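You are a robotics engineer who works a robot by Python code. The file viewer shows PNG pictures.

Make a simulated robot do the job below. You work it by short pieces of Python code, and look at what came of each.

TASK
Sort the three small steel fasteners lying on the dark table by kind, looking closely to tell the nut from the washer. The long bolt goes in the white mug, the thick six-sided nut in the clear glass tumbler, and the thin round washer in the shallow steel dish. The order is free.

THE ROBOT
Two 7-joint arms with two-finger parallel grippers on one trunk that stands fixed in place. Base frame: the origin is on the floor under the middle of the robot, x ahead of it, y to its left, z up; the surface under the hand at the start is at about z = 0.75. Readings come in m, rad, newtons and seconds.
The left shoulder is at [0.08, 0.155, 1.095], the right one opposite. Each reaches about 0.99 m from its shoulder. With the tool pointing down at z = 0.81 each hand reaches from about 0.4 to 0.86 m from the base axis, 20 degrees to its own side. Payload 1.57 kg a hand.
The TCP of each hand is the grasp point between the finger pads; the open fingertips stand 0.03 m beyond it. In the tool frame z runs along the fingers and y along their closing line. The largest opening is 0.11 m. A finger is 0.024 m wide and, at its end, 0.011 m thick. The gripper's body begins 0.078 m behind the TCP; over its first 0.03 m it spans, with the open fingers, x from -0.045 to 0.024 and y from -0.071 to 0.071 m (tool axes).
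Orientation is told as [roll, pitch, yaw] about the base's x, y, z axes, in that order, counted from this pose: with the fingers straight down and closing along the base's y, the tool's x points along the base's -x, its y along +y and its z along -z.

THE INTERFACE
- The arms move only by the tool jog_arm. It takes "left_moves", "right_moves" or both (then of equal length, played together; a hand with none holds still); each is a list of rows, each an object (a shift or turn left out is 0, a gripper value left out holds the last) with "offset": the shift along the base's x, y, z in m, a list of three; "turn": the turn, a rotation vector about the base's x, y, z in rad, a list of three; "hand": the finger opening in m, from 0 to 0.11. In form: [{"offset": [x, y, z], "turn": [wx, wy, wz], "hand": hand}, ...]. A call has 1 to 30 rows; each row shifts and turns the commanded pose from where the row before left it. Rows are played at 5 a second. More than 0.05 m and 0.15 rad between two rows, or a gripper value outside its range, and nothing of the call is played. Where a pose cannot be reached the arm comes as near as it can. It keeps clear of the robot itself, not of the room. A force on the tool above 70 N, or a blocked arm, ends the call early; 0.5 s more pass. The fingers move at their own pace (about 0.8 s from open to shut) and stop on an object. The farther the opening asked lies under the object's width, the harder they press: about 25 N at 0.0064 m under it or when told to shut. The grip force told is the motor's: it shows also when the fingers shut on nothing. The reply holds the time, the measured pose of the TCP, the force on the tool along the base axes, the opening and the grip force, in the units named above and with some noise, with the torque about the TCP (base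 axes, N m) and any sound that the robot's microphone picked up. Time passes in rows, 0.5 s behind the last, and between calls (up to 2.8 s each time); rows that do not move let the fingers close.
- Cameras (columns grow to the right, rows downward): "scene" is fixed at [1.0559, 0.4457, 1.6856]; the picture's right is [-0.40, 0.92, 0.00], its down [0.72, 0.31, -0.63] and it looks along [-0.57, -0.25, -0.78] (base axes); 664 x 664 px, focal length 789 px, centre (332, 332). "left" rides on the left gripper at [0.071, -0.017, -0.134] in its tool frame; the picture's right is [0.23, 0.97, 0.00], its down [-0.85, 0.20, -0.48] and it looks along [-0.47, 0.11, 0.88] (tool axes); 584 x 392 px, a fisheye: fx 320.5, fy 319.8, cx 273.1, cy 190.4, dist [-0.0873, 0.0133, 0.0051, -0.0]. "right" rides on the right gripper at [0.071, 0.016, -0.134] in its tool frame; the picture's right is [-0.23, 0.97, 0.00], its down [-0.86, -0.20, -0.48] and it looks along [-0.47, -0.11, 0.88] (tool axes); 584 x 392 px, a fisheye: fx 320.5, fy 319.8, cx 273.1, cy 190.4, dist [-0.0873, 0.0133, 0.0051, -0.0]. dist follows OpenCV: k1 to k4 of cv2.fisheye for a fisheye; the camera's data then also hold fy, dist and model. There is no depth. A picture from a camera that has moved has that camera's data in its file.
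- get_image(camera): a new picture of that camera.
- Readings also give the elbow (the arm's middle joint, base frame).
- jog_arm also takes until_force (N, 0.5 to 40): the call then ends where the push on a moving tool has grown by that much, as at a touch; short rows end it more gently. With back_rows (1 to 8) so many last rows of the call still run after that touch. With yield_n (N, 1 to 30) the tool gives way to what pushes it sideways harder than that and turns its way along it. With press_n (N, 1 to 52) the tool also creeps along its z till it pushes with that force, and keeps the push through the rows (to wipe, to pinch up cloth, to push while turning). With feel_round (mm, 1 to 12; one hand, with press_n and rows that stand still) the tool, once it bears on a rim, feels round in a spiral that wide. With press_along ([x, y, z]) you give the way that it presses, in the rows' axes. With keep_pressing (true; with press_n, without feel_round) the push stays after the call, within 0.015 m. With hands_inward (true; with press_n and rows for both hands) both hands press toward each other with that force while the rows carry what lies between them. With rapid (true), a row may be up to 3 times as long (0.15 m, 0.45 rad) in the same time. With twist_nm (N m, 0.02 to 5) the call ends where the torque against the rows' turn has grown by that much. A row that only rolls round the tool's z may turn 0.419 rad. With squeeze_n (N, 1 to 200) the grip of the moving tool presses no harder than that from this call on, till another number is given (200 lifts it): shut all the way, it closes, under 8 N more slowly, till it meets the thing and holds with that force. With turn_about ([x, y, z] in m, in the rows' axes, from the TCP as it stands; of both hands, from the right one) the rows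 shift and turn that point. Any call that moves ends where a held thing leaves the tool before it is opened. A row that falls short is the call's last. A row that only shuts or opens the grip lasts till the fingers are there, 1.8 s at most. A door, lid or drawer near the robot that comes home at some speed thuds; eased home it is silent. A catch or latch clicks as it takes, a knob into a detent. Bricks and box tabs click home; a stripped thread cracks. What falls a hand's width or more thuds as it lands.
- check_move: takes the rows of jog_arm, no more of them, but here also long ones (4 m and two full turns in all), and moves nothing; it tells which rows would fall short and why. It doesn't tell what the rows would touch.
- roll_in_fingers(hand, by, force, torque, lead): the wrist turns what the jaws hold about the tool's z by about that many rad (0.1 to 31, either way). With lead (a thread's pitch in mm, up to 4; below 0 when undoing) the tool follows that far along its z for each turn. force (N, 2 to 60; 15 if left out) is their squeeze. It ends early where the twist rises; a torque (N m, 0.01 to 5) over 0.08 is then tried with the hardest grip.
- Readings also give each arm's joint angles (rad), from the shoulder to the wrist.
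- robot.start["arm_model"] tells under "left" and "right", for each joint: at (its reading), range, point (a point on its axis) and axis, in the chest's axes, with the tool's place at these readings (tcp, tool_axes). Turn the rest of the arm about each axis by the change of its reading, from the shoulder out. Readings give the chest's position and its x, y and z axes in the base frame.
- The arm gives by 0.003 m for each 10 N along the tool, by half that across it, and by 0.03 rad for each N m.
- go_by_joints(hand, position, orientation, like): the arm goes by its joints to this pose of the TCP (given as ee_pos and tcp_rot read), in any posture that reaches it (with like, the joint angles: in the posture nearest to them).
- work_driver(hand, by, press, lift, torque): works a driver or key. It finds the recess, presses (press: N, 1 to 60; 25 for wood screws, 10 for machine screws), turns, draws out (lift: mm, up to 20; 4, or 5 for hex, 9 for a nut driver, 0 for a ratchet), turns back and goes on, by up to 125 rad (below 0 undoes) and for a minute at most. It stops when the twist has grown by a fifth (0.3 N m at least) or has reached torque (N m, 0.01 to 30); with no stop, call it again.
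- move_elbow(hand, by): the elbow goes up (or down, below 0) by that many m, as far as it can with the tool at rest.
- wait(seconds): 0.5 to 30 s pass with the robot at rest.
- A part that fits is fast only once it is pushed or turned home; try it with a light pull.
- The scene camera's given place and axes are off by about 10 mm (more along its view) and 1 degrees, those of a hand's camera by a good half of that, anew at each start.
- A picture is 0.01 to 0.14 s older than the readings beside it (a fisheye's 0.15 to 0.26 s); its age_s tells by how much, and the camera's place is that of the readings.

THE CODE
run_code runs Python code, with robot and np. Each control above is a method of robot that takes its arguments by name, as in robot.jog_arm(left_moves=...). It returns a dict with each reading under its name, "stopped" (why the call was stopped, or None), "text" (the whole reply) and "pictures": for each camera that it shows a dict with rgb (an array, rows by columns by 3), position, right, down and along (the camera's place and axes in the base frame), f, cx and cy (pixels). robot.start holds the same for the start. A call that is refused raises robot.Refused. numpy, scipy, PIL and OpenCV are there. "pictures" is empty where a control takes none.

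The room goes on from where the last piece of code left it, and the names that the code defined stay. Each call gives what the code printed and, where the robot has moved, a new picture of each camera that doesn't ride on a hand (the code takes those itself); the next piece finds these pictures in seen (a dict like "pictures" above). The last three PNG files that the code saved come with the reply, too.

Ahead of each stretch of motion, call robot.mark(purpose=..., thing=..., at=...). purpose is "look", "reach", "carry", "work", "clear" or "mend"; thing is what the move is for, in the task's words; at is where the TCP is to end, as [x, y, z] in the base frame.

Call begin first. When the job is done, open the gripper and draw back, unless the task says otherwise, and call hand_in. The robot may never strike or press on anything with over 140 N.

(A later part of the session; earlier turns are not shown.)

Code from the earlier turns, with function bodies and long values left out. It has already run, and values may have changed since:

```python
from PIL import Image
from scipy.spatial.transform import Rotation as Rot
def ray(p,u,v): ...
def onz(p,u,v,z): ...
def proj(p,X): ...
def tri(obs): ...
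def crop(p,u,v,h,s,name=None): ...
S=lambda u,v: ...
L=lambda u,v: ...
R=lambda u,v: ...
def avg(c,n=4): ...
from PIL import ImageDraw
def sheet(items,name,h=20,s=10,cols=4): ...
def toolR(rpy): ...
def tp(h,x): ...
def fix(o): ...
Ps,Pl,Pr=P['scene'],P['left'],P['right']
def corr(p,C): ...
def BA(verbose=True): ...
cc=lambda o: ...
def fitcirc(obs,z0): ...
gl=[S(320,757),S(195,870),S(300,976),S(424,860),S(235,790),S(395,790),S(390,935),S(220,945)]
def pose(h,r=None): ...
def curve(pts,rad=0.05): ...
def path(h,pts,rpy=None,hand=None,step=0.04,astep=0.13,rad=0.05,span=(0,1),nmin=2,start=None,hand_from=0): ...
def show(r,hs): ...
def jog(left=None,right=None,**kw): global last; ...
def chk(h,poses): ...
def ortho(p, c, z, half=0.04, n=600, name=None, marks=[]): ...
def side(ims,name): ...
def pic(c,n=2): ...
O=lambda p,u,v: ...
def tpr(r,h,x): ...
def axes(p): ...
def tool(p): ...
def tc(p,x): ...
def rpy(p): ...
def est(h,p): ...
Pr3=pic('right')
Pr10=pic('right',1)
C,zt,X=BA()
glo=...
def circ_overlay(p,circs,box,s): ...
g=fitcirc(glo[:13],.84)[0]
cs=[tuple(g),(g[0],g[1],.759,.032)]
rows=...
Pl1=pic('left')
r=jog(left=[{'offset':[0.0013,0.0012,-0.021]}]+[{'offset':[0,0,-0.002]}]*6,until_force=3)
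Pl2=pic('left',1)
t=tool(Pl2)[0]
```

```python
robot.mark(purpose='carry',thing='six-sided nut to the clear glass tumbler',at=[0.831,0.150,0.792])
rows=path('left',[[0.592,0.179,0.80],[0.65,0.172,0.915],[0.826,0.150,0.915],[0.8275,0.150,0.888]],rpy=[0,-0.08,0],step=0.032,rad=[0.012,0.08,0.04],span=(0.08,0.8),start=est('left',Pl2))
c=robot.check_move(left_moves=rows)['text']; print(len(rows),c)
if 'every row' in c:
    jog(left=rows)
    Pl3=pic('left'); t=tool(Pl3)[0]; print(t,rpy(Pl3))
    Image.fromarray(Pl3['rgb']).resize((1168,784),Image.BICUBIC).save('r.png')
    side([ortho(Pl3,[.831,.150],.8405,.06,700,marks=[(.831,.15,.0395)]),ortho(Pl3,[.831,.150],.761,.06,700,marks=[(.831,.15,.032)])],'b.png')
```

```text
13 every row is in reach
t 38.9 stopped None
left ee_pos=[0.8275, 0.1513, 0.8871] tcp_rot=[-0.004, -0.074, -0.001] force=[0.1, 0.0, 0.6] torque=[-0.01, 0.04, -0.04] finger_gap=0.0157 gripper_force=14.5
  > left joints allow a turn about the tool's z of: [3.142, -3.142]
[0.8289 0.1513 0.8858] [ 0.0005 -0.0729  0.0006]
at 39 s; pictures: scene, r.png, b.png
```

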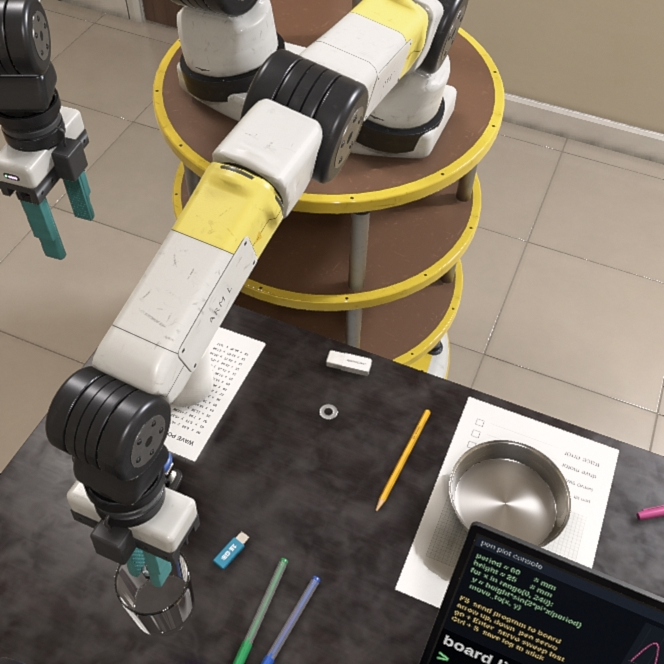

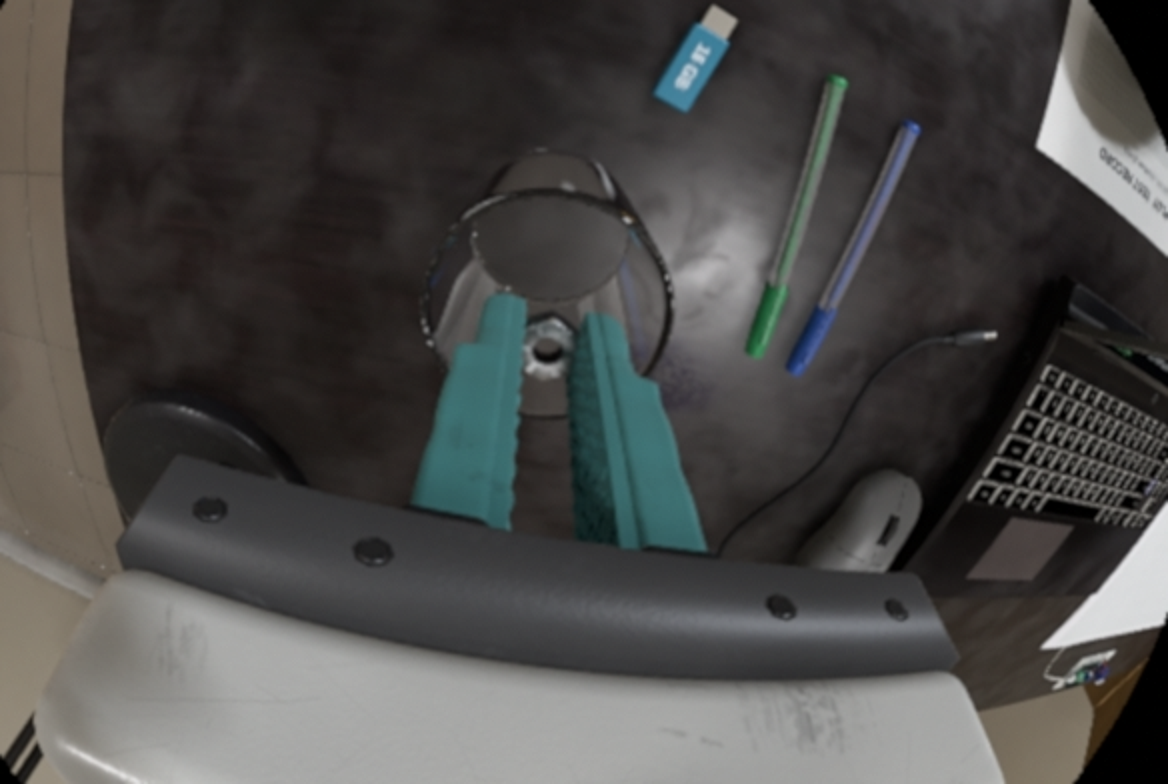

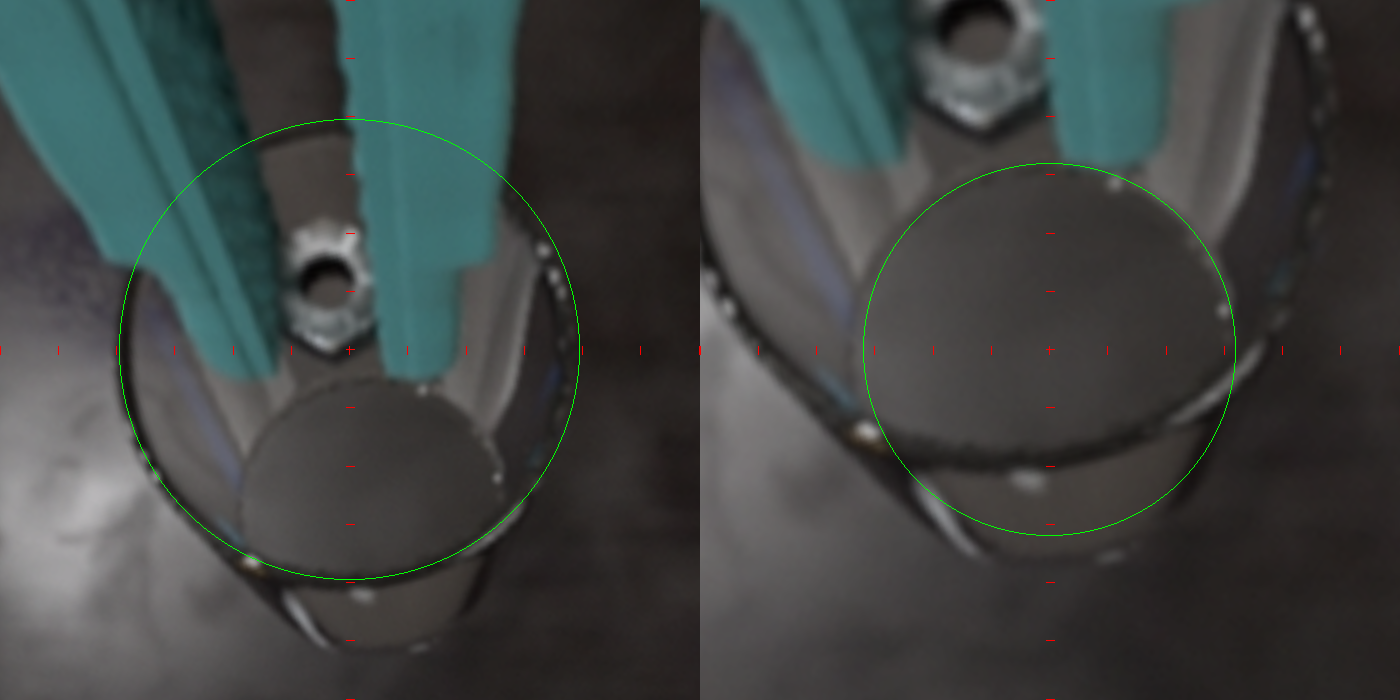

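```python
r=jog(left=[{'offset':[0,0,-0.008]},{'offset':[0,0,-0.017]},{'offset':[0.0005,0,-0.02]},{'offset':[0.0005,0,-0.02]},{'offset':[0,0,-0.013]}])
if r['stopped'] is None:
    r=jog(left=[{'offset':[0,0,-0.005]}]*2+[{'offset':[0,0,-0.002]}]*8,until_force=2.5)
Pl4=pic('left',1); print(tool(Pl4)[0])
Image.fromarray(Pl4['rgb']).resize((1168,784),Image.BICUBIC).save('r.png')
```

```text
t 40.4 stopped None
left ee_pos=[0.8277, 0.1487, 0.8085] tcp_rot=[-0.004, -0.074, 0.001] force=[0.1, -0.5, 0.3] torque=[0.01, 0.01, -0.02] finger_gap=0.0157 gripper_force=15.3
  > left joints allow a turn about the tool's z of: [3.142, -3.142]
t 42.2 stopped stopped in row 7 (left hand): the force on the tool changed by as much as was asked; the commanded pose now lies on the row's line, as far along as the tool got
left ee_pos=[0.8273, 0.1493, 0.7921] tcp_rot=[-0.004, -0.072, -0.001] force=[0.1, -0.1, 0.4] torque=[0.01, -0.01, 0.0] finger_gap=0.0157 gripper_force=14.6
  > left joints allow a turn about the tool's z of: [3.142, -3.142]
  > stopped in row 7 (left hand): the force on the tool changed by as much as was asked; the commanded pose now lies on the row's line, as far along as the tool got
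[0.8277 0.1515 0.7925]
at 42 s; pictures: scene, r.png
```

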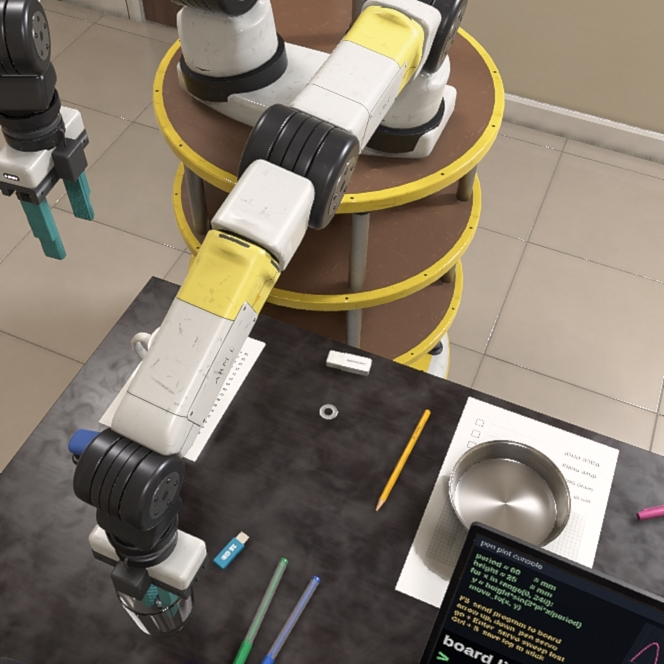

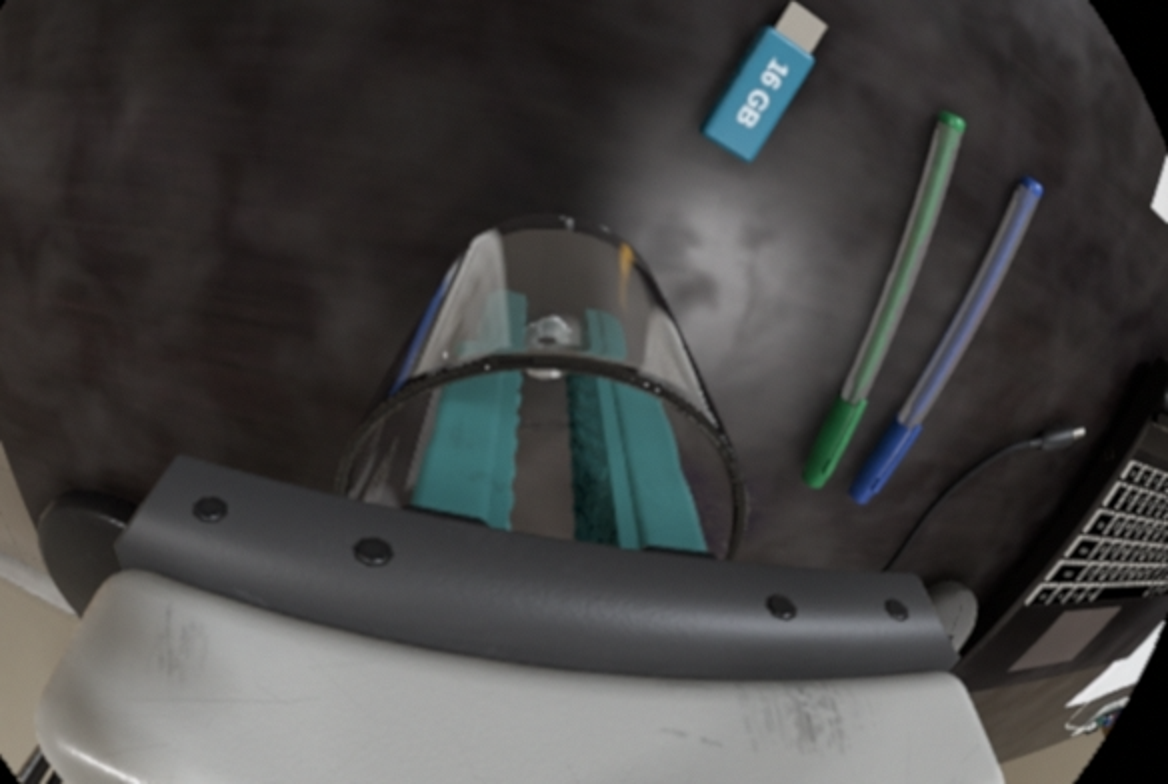

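```python
robot.mark(purpose='clear',thing='six-sided nut in the clear glass tumbler',at=[0.826,0.150,0.895])
jog(left=[{'hand':0.024},{'offset':[0,0,0.008]},{'offset':[0,0,0.02]},{'offset':[-0.0005,0,0.028]},{'offset':[-0.0005,0,0.028]},{'offset':[-0.001,0,0.019]}])
Pl5=pic('left',1); print(tool(Pl5)[0],rpy(Pl5))
Image.fromarray(Pl5['rgb']).resize((1168,784),Image.BICUBIC).save('r.png')
print(onz(*cc(O(Pl1,613,44)),.752),onz(*cc(O(Pl2,618.5,30)),.752))
```

```text
t 44.6 stopped None
left ee_pos=[0.824, 0.1503, 0.8961] tcp_rot=[-0.004, -0.072, -0.001] force=[-0.5, -0.6, -0.6] torque=[-0.01, 0.04, -0.03] finger_gap=0.0238 gripper_force=0.0
  > left joints allow a turn about the tool's z of: [3.316, -3.142]
[0.8238 0.1503 0.8956] [-0.0009 -0.0723  0.0007]
[0.5107 0.2216 0.752 ] [0.5114 0.2212 0.752 ]
at 45 s; pictures: scene, r.png
```

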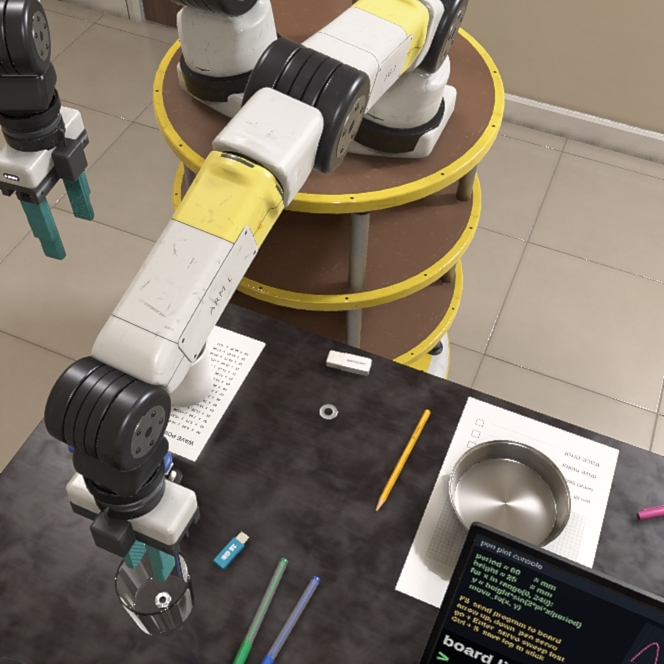

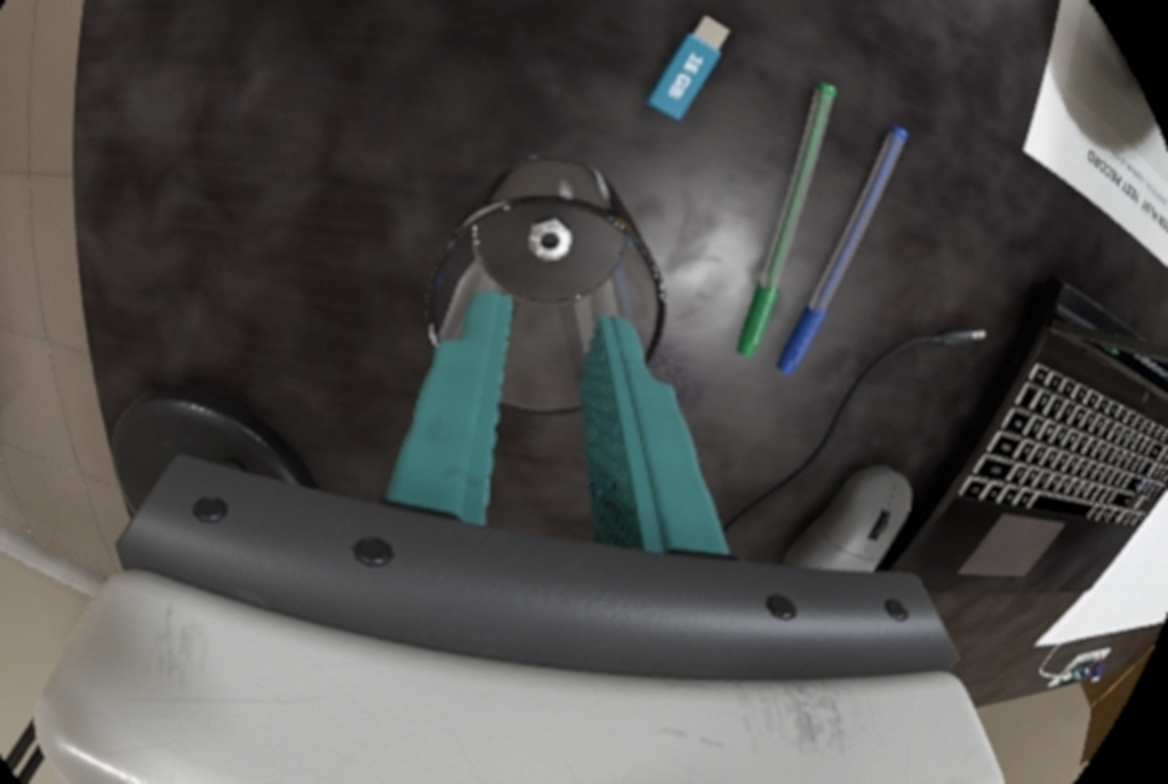

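```python
robot.mark(purpose='reach',thing='thin round washer',at=[0.5105,0.2205,0.78])
s0=(est('left',Pl5)[0],Rot.from_euler('xyz',[-0.0025,-0.075,0]))
rows=path('left',[[0.75,0.166,0.895],[0.5105,0.2205,0.86],[0.5105,0.2205,0.797]],rpy=[0,0,0],hand=0.038,step=0.045,rad=[0.04,0.07],span=(0,0.8),start=s0)
jog(left=rows)
Pl6=pic('left'); t=tool(Pl6)[0]; print(t,rpy(Pl6))
Image.fromarray(Pl6['rgb']).resize((1168,784),Image.BICUBIC).save('r.png')
ortho(Pl6,t,.752,.03,600,'b.png',marks=[(t[0],t[1],.012)])
```

```text
t 47.8 stopped None
left ee_pos=[0.5129, 0.2187, 0.7955] tcp_rot=[-0.001, -0.003, 0.0] force=[-0.3, 0.5, 0.3] torque=[0.01, -0.02, -0.01] finger_gap=0.0378 gripper_force=0.0
  > left joints allow a turn about the tool's z of: [3.84, -4.189]
[0.5127 0.2197 0.797 ] [-0.0007  0.     -0.0016]
at 48 s; pictures: scene, r.png, b.png
```

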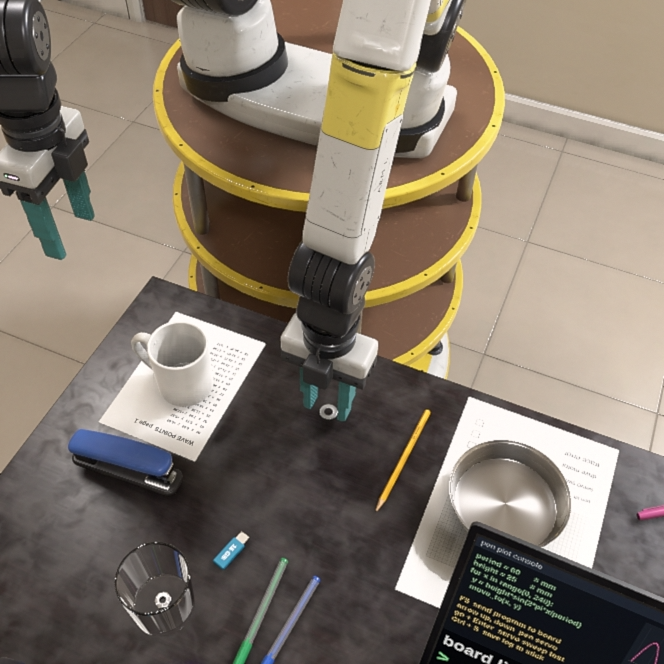

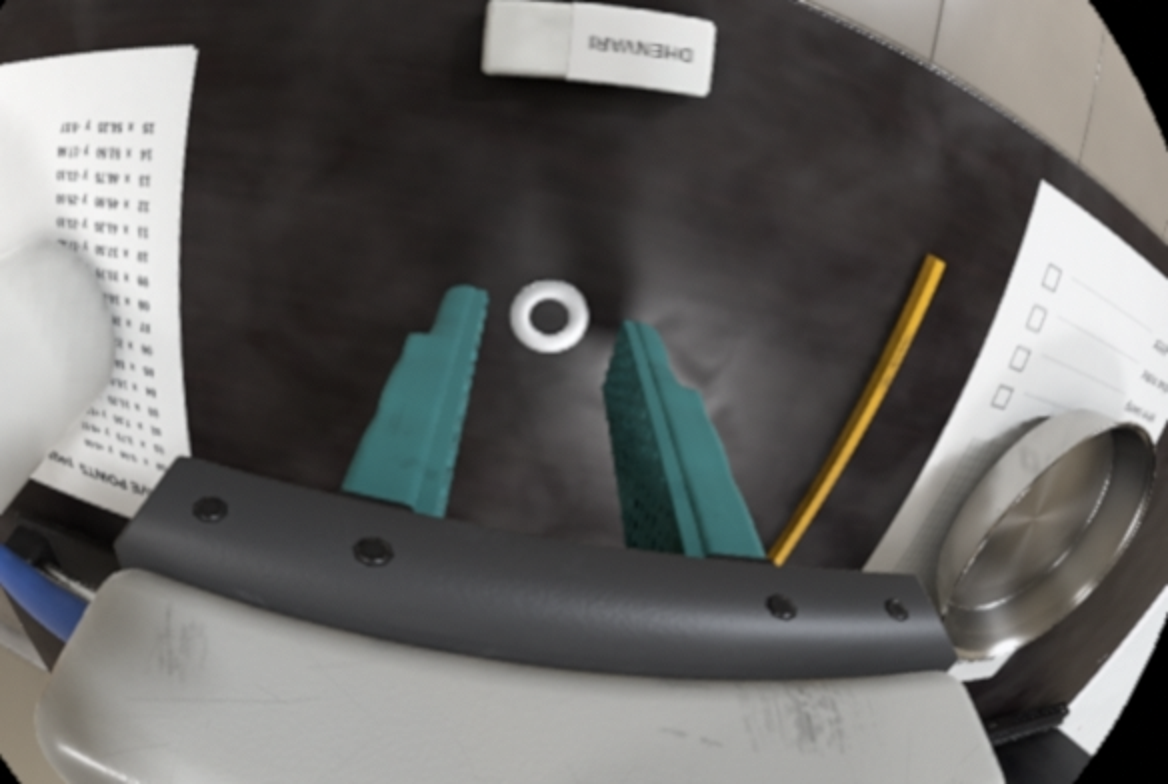

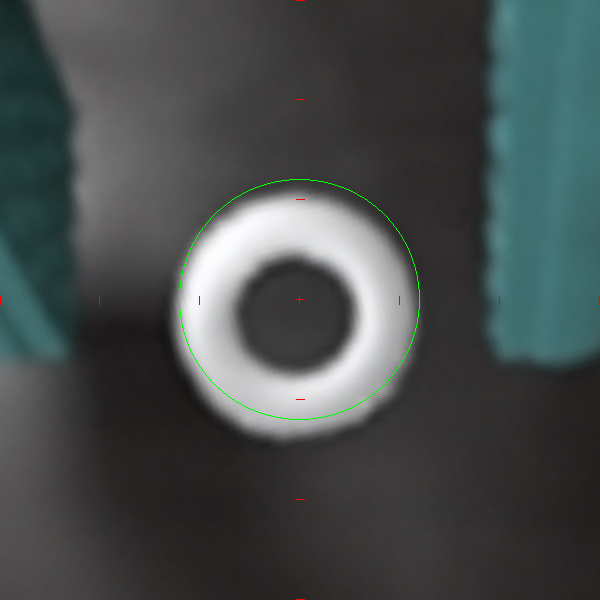

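```python
r=jog(left=[{'offset':[-0.0014,0.0004,-0.011]}]+[{'offset':[0,0,-0.002]}]*6,until_force=3)
if r['stopped'] and r['left_ee_pos'][2]<0.7825:
    jog(left=[{'offset':[0,0,-0.0004],'hand':0.0},{},{},{},{}],squeeze_n=12)
Pl7=pic('left',1); t=tool(Pl7)[0]; print(t,rpy(Pl7))
crop(Pl7,275,175,60,6,'b.png')
```

```text
t 49.7 stopped stopped in row 6 (left hand): the force on the tool changed by as much as was asked; the commanded pose now lies on the row's line, as far along as the tool got
left ee_pos=[0.5121, 0.2196, 0.7803] tcp_rot=[-0.001, -0.003, 0.0] force=[1.1, -0.4, 2.1] torque=[0.0, -0.01, 0.04] finger_gap=0.0376 gripper_force=0.1
  > left joints allow a turn about the tool's z of: [4.014, -4.189]
  > stopped in row 6 (left hand): the force on the tool changed by as much as was asked; the commanded pose now lies on the row's line, as far along as the tool got
t 52.1 stopped None
left ee_pos=[0.5106, 0.2217, 0.7801] tcp_rot=[-0.004, 0.002, -0.002] force=[-0.2, -1.7, 1.0] torque=[0.01, -0.01, -0.03] finger_gap=0.0232 gripper_force=12.0
  > left joints allow a turn about the tool's z of: [4.014, -4.189]
[0.5116 0.2218 0.7805] [-0.001   0.0042 -0.0023]
at 52 s; pictures: scene, b.png
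```

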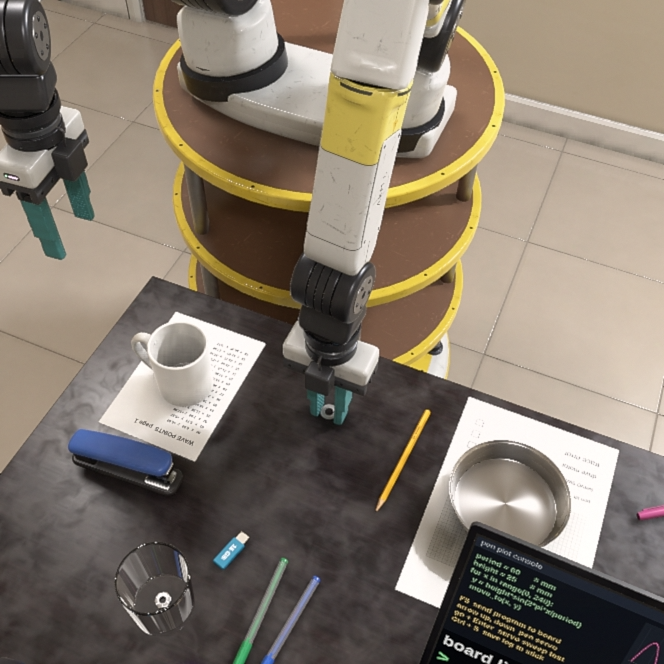

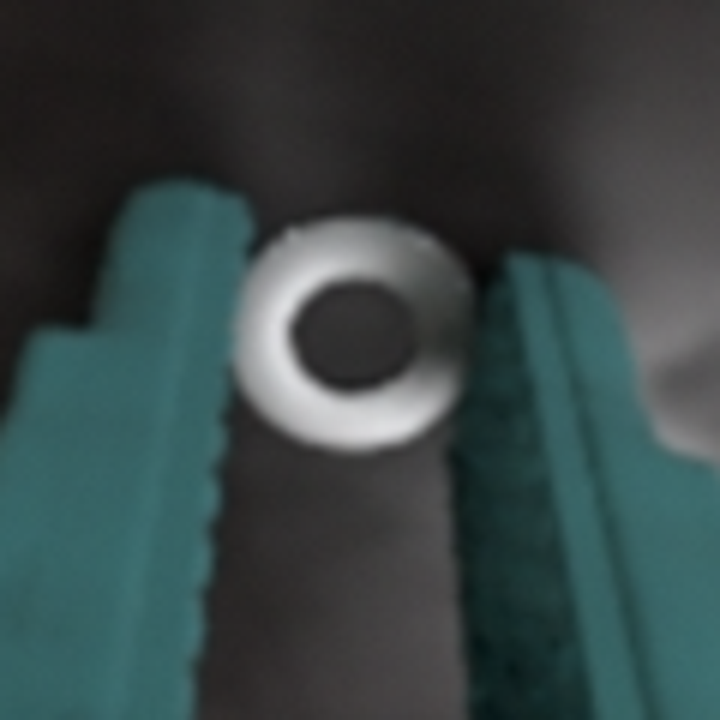

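```python
robot.mark(purpose='carry',thing='thin round washer to the shallow steel dish',at=[0.547,0.478,0.784])
r=jog(left=[{'offset':[0,0,0.002]},{'offset':[0,0,0.005]},{'offset':[0,0,0.008]}])
Pl8=pic('left',1)
ims=[crop(Pl8,275,175,60,5)]
if r['stopped'] is None and r['left_finger_gap']>0.0226:
    rows=path('left',[[0.517,0.27,0.85],[0.547,0.478,0.85],[0.547,0.478,0.798]],step=0.03,rad=[0.06,0.04],start=est('left',Pl8))
    r=jog(left=rows)
    Pl9=pic('left',1); print(tool(Pl9)[0]); ims.append(crop(Pl9,275,175,60,5))
    Image.fromarray(Pl9['rgb']).resize((1168,784),Image.BICUBIC).save('r.png')
side(ims,'b.png')
```

```text
t 53.2 stopped None
left ee_pos=[0.5109, 0.2199, 0.7963] tcp_rot=[-0.004, 0.004, -0.001] force=[-0.1, -0.5, -0.9] torque=[0.03, 0.03, 0.02] finger_gap=0.0232 gripper_force=12.7
  > left joints allow a turn about the tool's z of: [3.84, -4.189]
t 56.3 stopped None
left ee_pos=[0.5457, 0.4782, 0.7972] tcp_rot=[-0.003, -0.004, -0.001] force=[0.1, -0.1, -0.4] torque=[0.0, -0.01, 0.0] finger_gap=0.0232 gripper_force=12.6
  > left joints allow a turn about the tool's z of: [3.142, -4.363]
[0.5458 0.4791 0.7961]
at 56 s; pictures: scene, r.png, b.png
```

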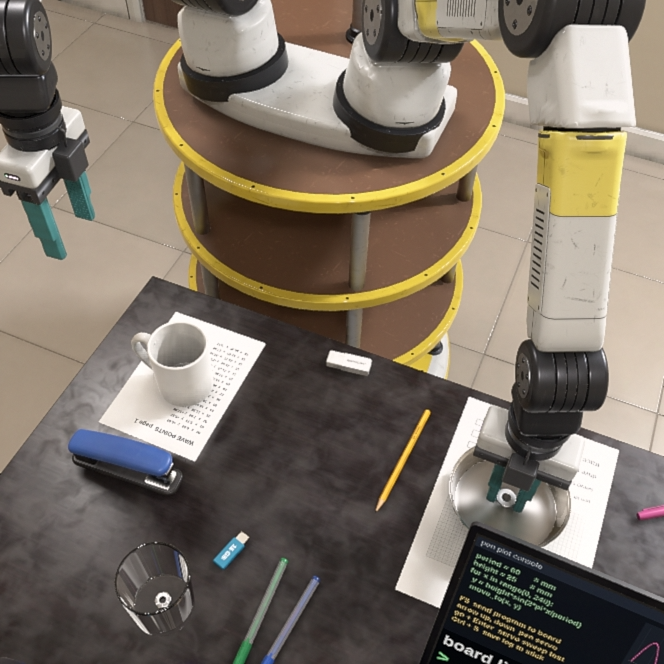

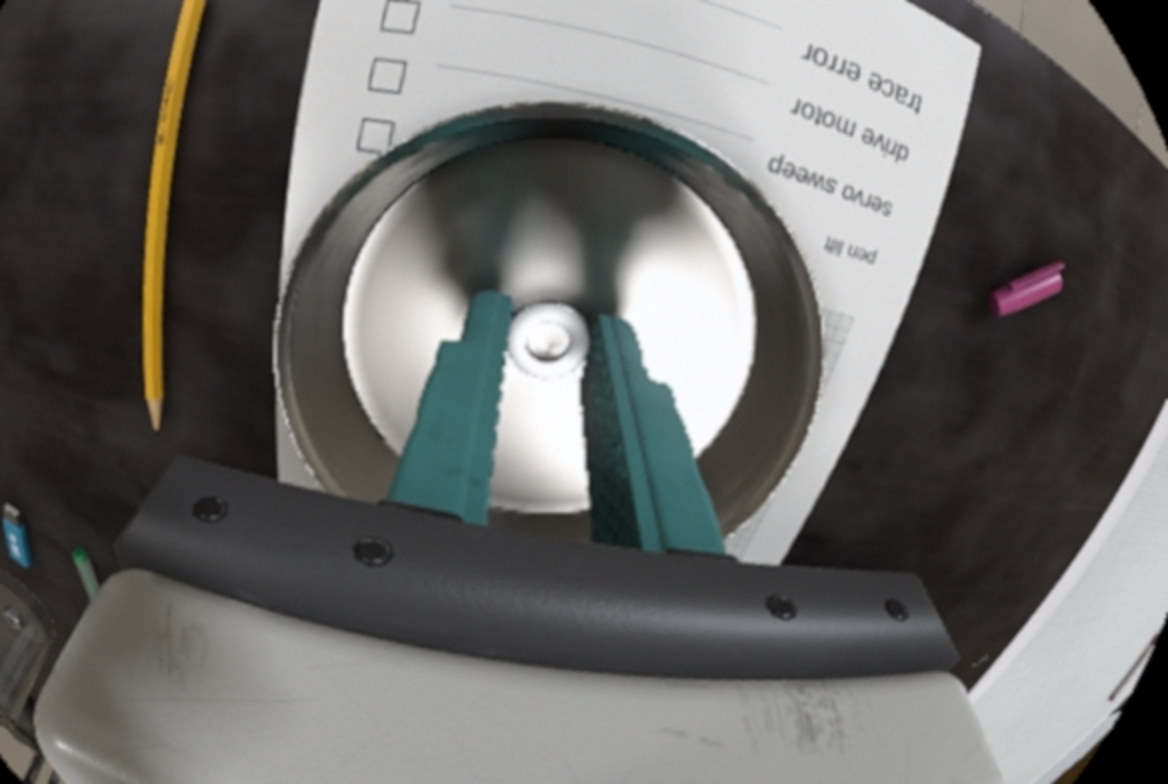

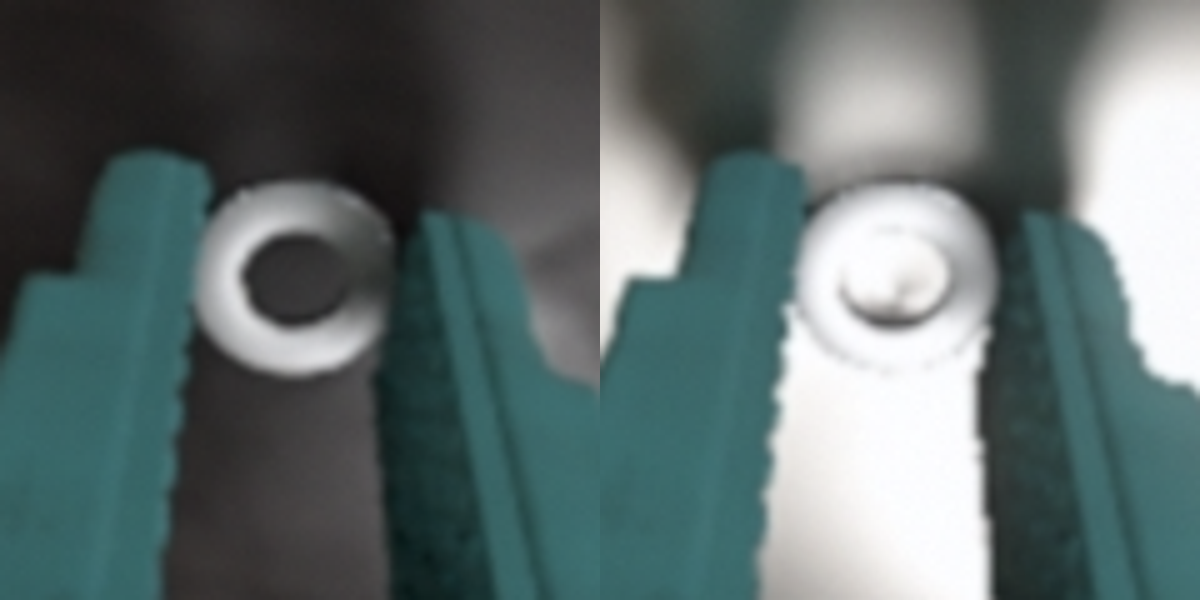

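```python
r=jog(left=[{'offset':[0,0,-0.004]}]+[{'offset':[0,0,-0.002]}]*7,until_force=2.5)
if r['left_ee_pos'][2]<0.792:
    robot.mark(purpose='clear',thing='thin round washer in the shallow steel dish',at=[0.53,0.478,0.98])
    rows=[{'hand':0.036}]+path('left',[[0.546,0.478,0.86],[0.53,0.478,0.98]],hand=0.06,hand_from=0.3,step=0.04)
    jog(left=rows)
Pl10=pic('left'); Ps10=pic('scene',3)
Image.fromarray(Pl10['rgb']).resize((1168,784),Image.BICUBIC).save('r.png')
side([Image.fromarray(p['rgb'][280:664]).resize((996,576),Image.BICUBIC) for p in (Ps,Ps10)],'b.png')
Image.fromarray(np.clip(np.abs(Ps['rgb'].astype(int)-Ps10['rgb'])*2,0,255).astype(np.uint8)[280:664]).resize((1328,768)).save('d.png')
```

```text
t 57.3 stopped stopped in row 3 (left hand): the force on the tool changed by as much as was asked; the commanded pose now lies on the row's line, as far along as the tool got
left ee_pos=[0.547, 0.4787, 0.7948] tcp_rot=[-0.001, -0.004, -0.001] force=[0.2, 0.2, 2.0] torque=[0.03, 0.01, -0.02] finger_gap=0.0232 gripper_force=12.0
  > left joints allow a turn about the tool's z of: [3.142, -4.363]
  > stopped in row 3 (left hand): the force on the tool changed by as much as was asked; the commanded pose now lies on the row's line, as far along as the tool got
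at 57 s; pictures: scene, r.png, b.png, d.png
```

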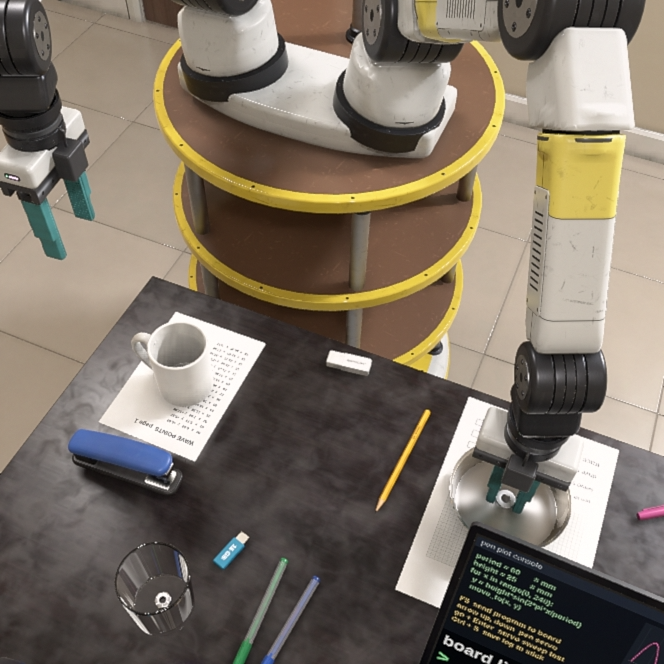

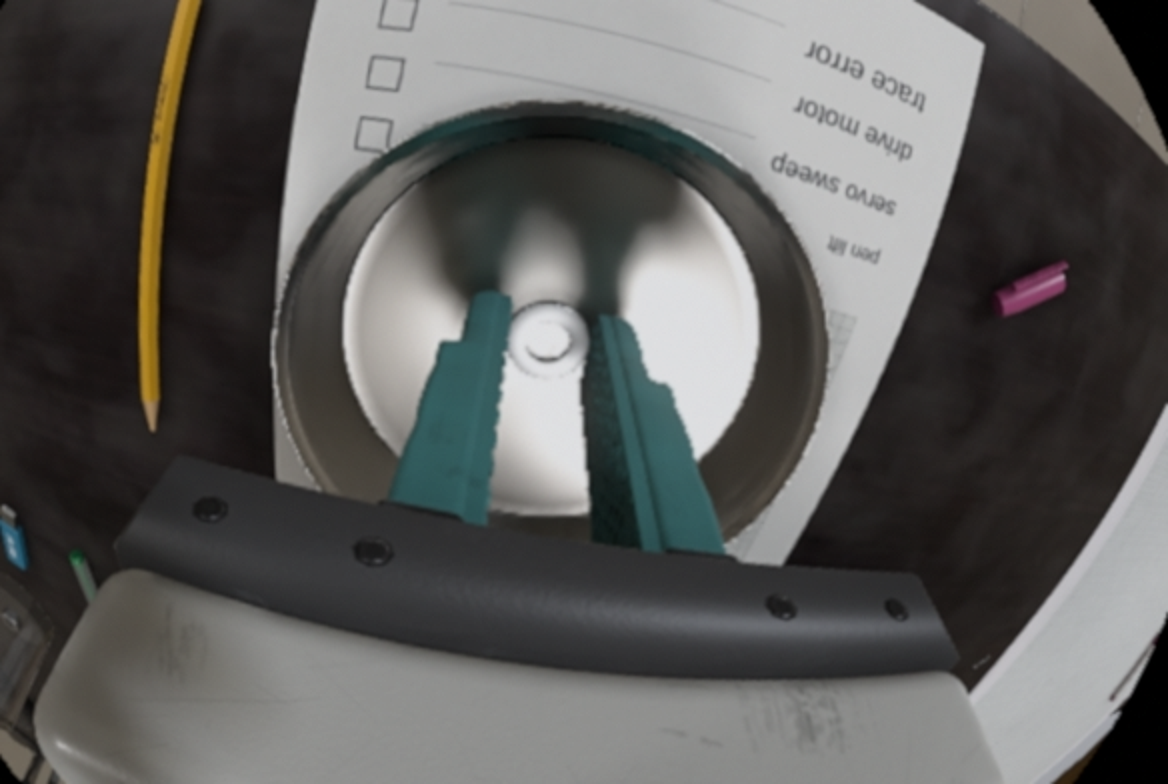

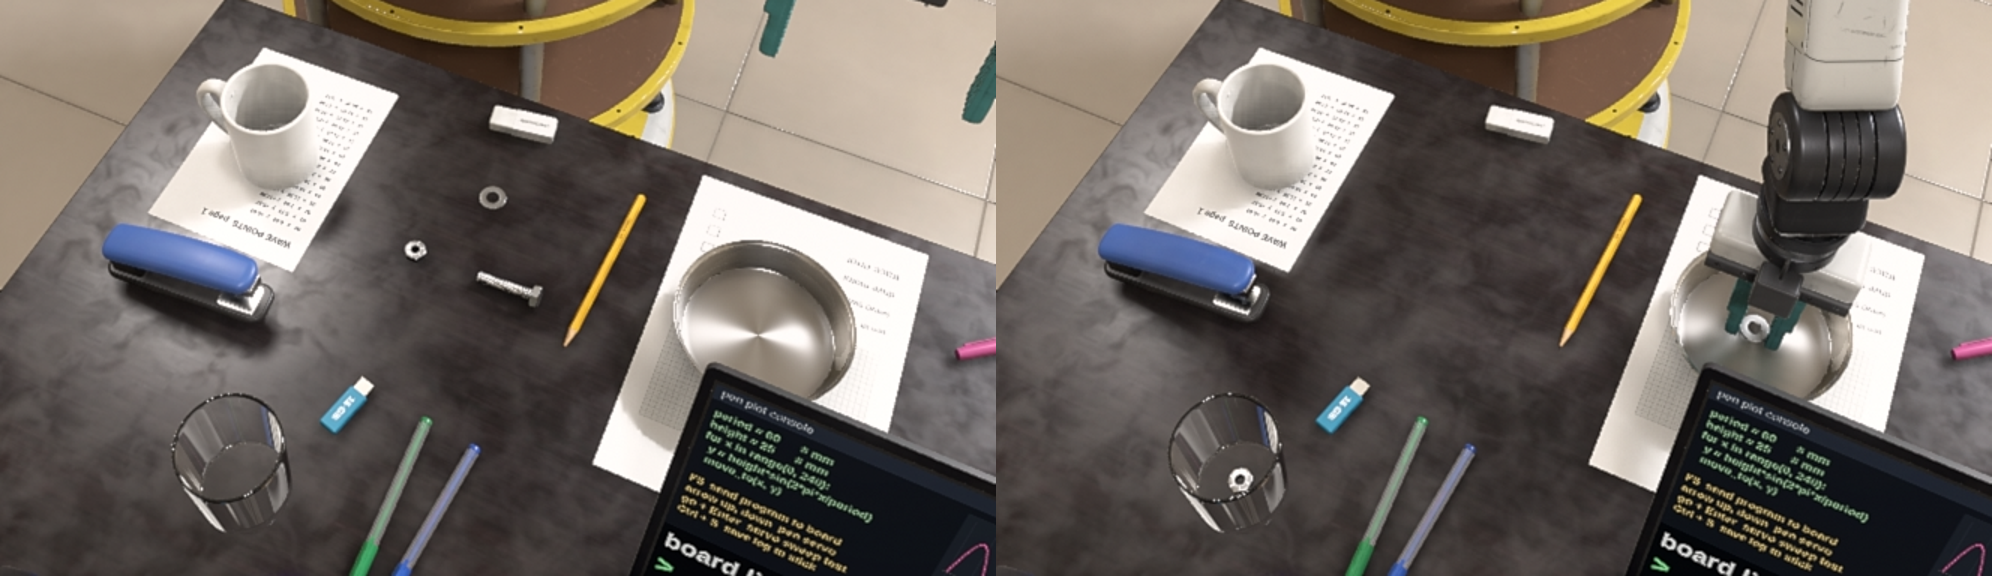

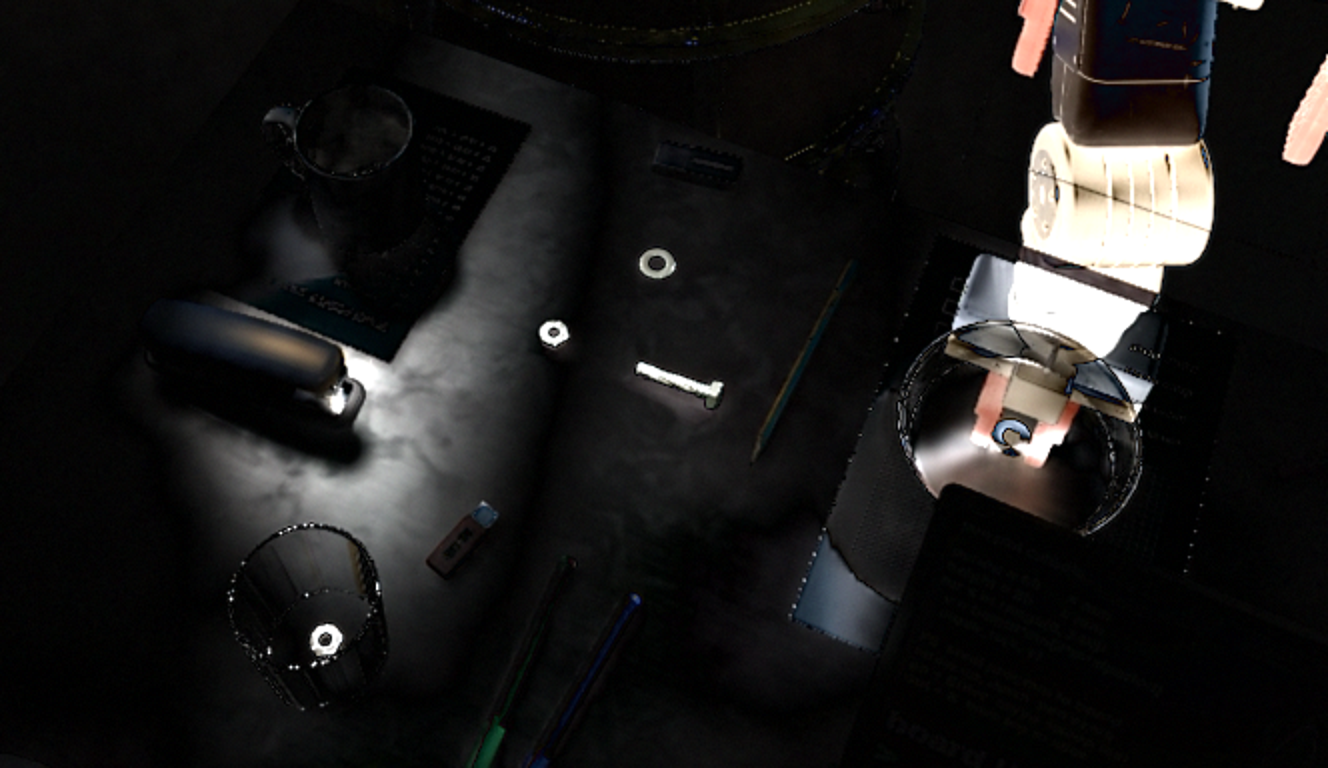

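```python
last=robot.wait(seconds=1.0); show(last,['left'])
print(fitcirc([O(Pl10,342,330),O(Pl10,761,330),O(Pl10,550,136),O(Pl10,550,515),O(Pl10,400,192),S(1360,505),S(1214,630),S(1520,660),S(1260,530),O(Pl6,1113,470),O(Pl6,950,585),O(Pl6,985,608)],.76))
```

```text
t 58.3 stopped None
left ee_pos=[0.5469, 0.4786, 0.7949] tcp_rot=[-0.001, -0.004, -0.001] force=[-0.4, 1.0, 1.7] torque=[0.06, 0.0, -0.03] finger_gap=0.0232 gripper_force=12.0
(array([0.5496, 0.4804, 0.7644, 0.0625]), np.float64(0.002873003708068478))
at 58 s; pictures: scene
```

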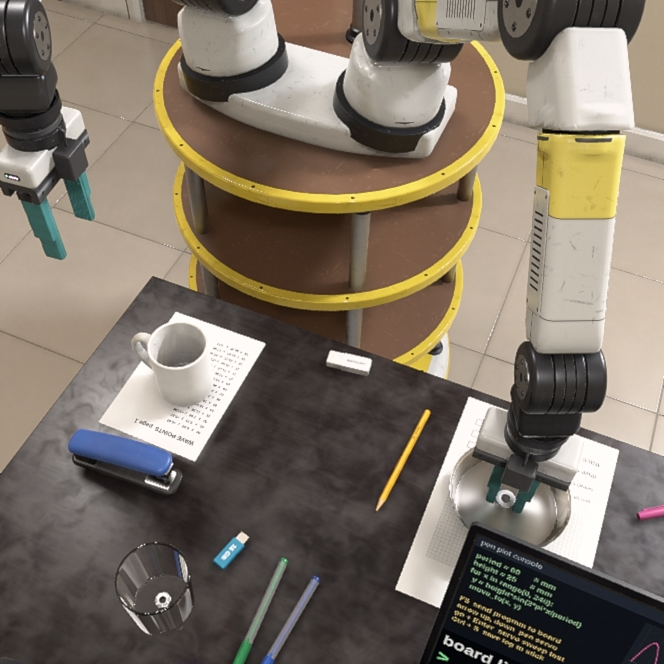

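```python
robot.mark(purpose='clear',thing='thin round washer in the shallow steel dish',at=[0.53,0.478,0.98])
rows=[{'offset':[0,0,0.001],'hand':0.036},{},{}]+path('left',[[0.546,0.478,0.86],[0.53,0.478,0.979]],hand=0.06,hand_from=0.3,step=0.04)
jog(left=rows)
Pl11=pic('left'); Pr11=pic('right'); Ps11=pic('scene',3)
Image.fromarray(Pl11['rgb']).resize((1168,784),Image.BICUBIC).save('l.png')
Image.fromarray(Pr11['rgb']).resize((1168,784),Image.BICUBIC).save('r.png')
side([Image.fromarray(p['rgb'][280:664]).resize((996,576),Image.BICUBIC) for p in (Ps,Ps11)],'b.png')
```

```text
t 60.6 stopped None
left ee_pos=[0.5294, 0.4793, 0.9813] tcp_rot=[-0.001, -0.006, -0.001] force=[-0.1, -0.3, 0.1] torque=[0.02, 0.01, -0.03] finger_gap=0.0601 gripper_force=0.0
  > left joints allow a turn about the tool's z of: [3.142, -4.363]
at 61 s; pictures: scene, l.png, r.png, b.png
```

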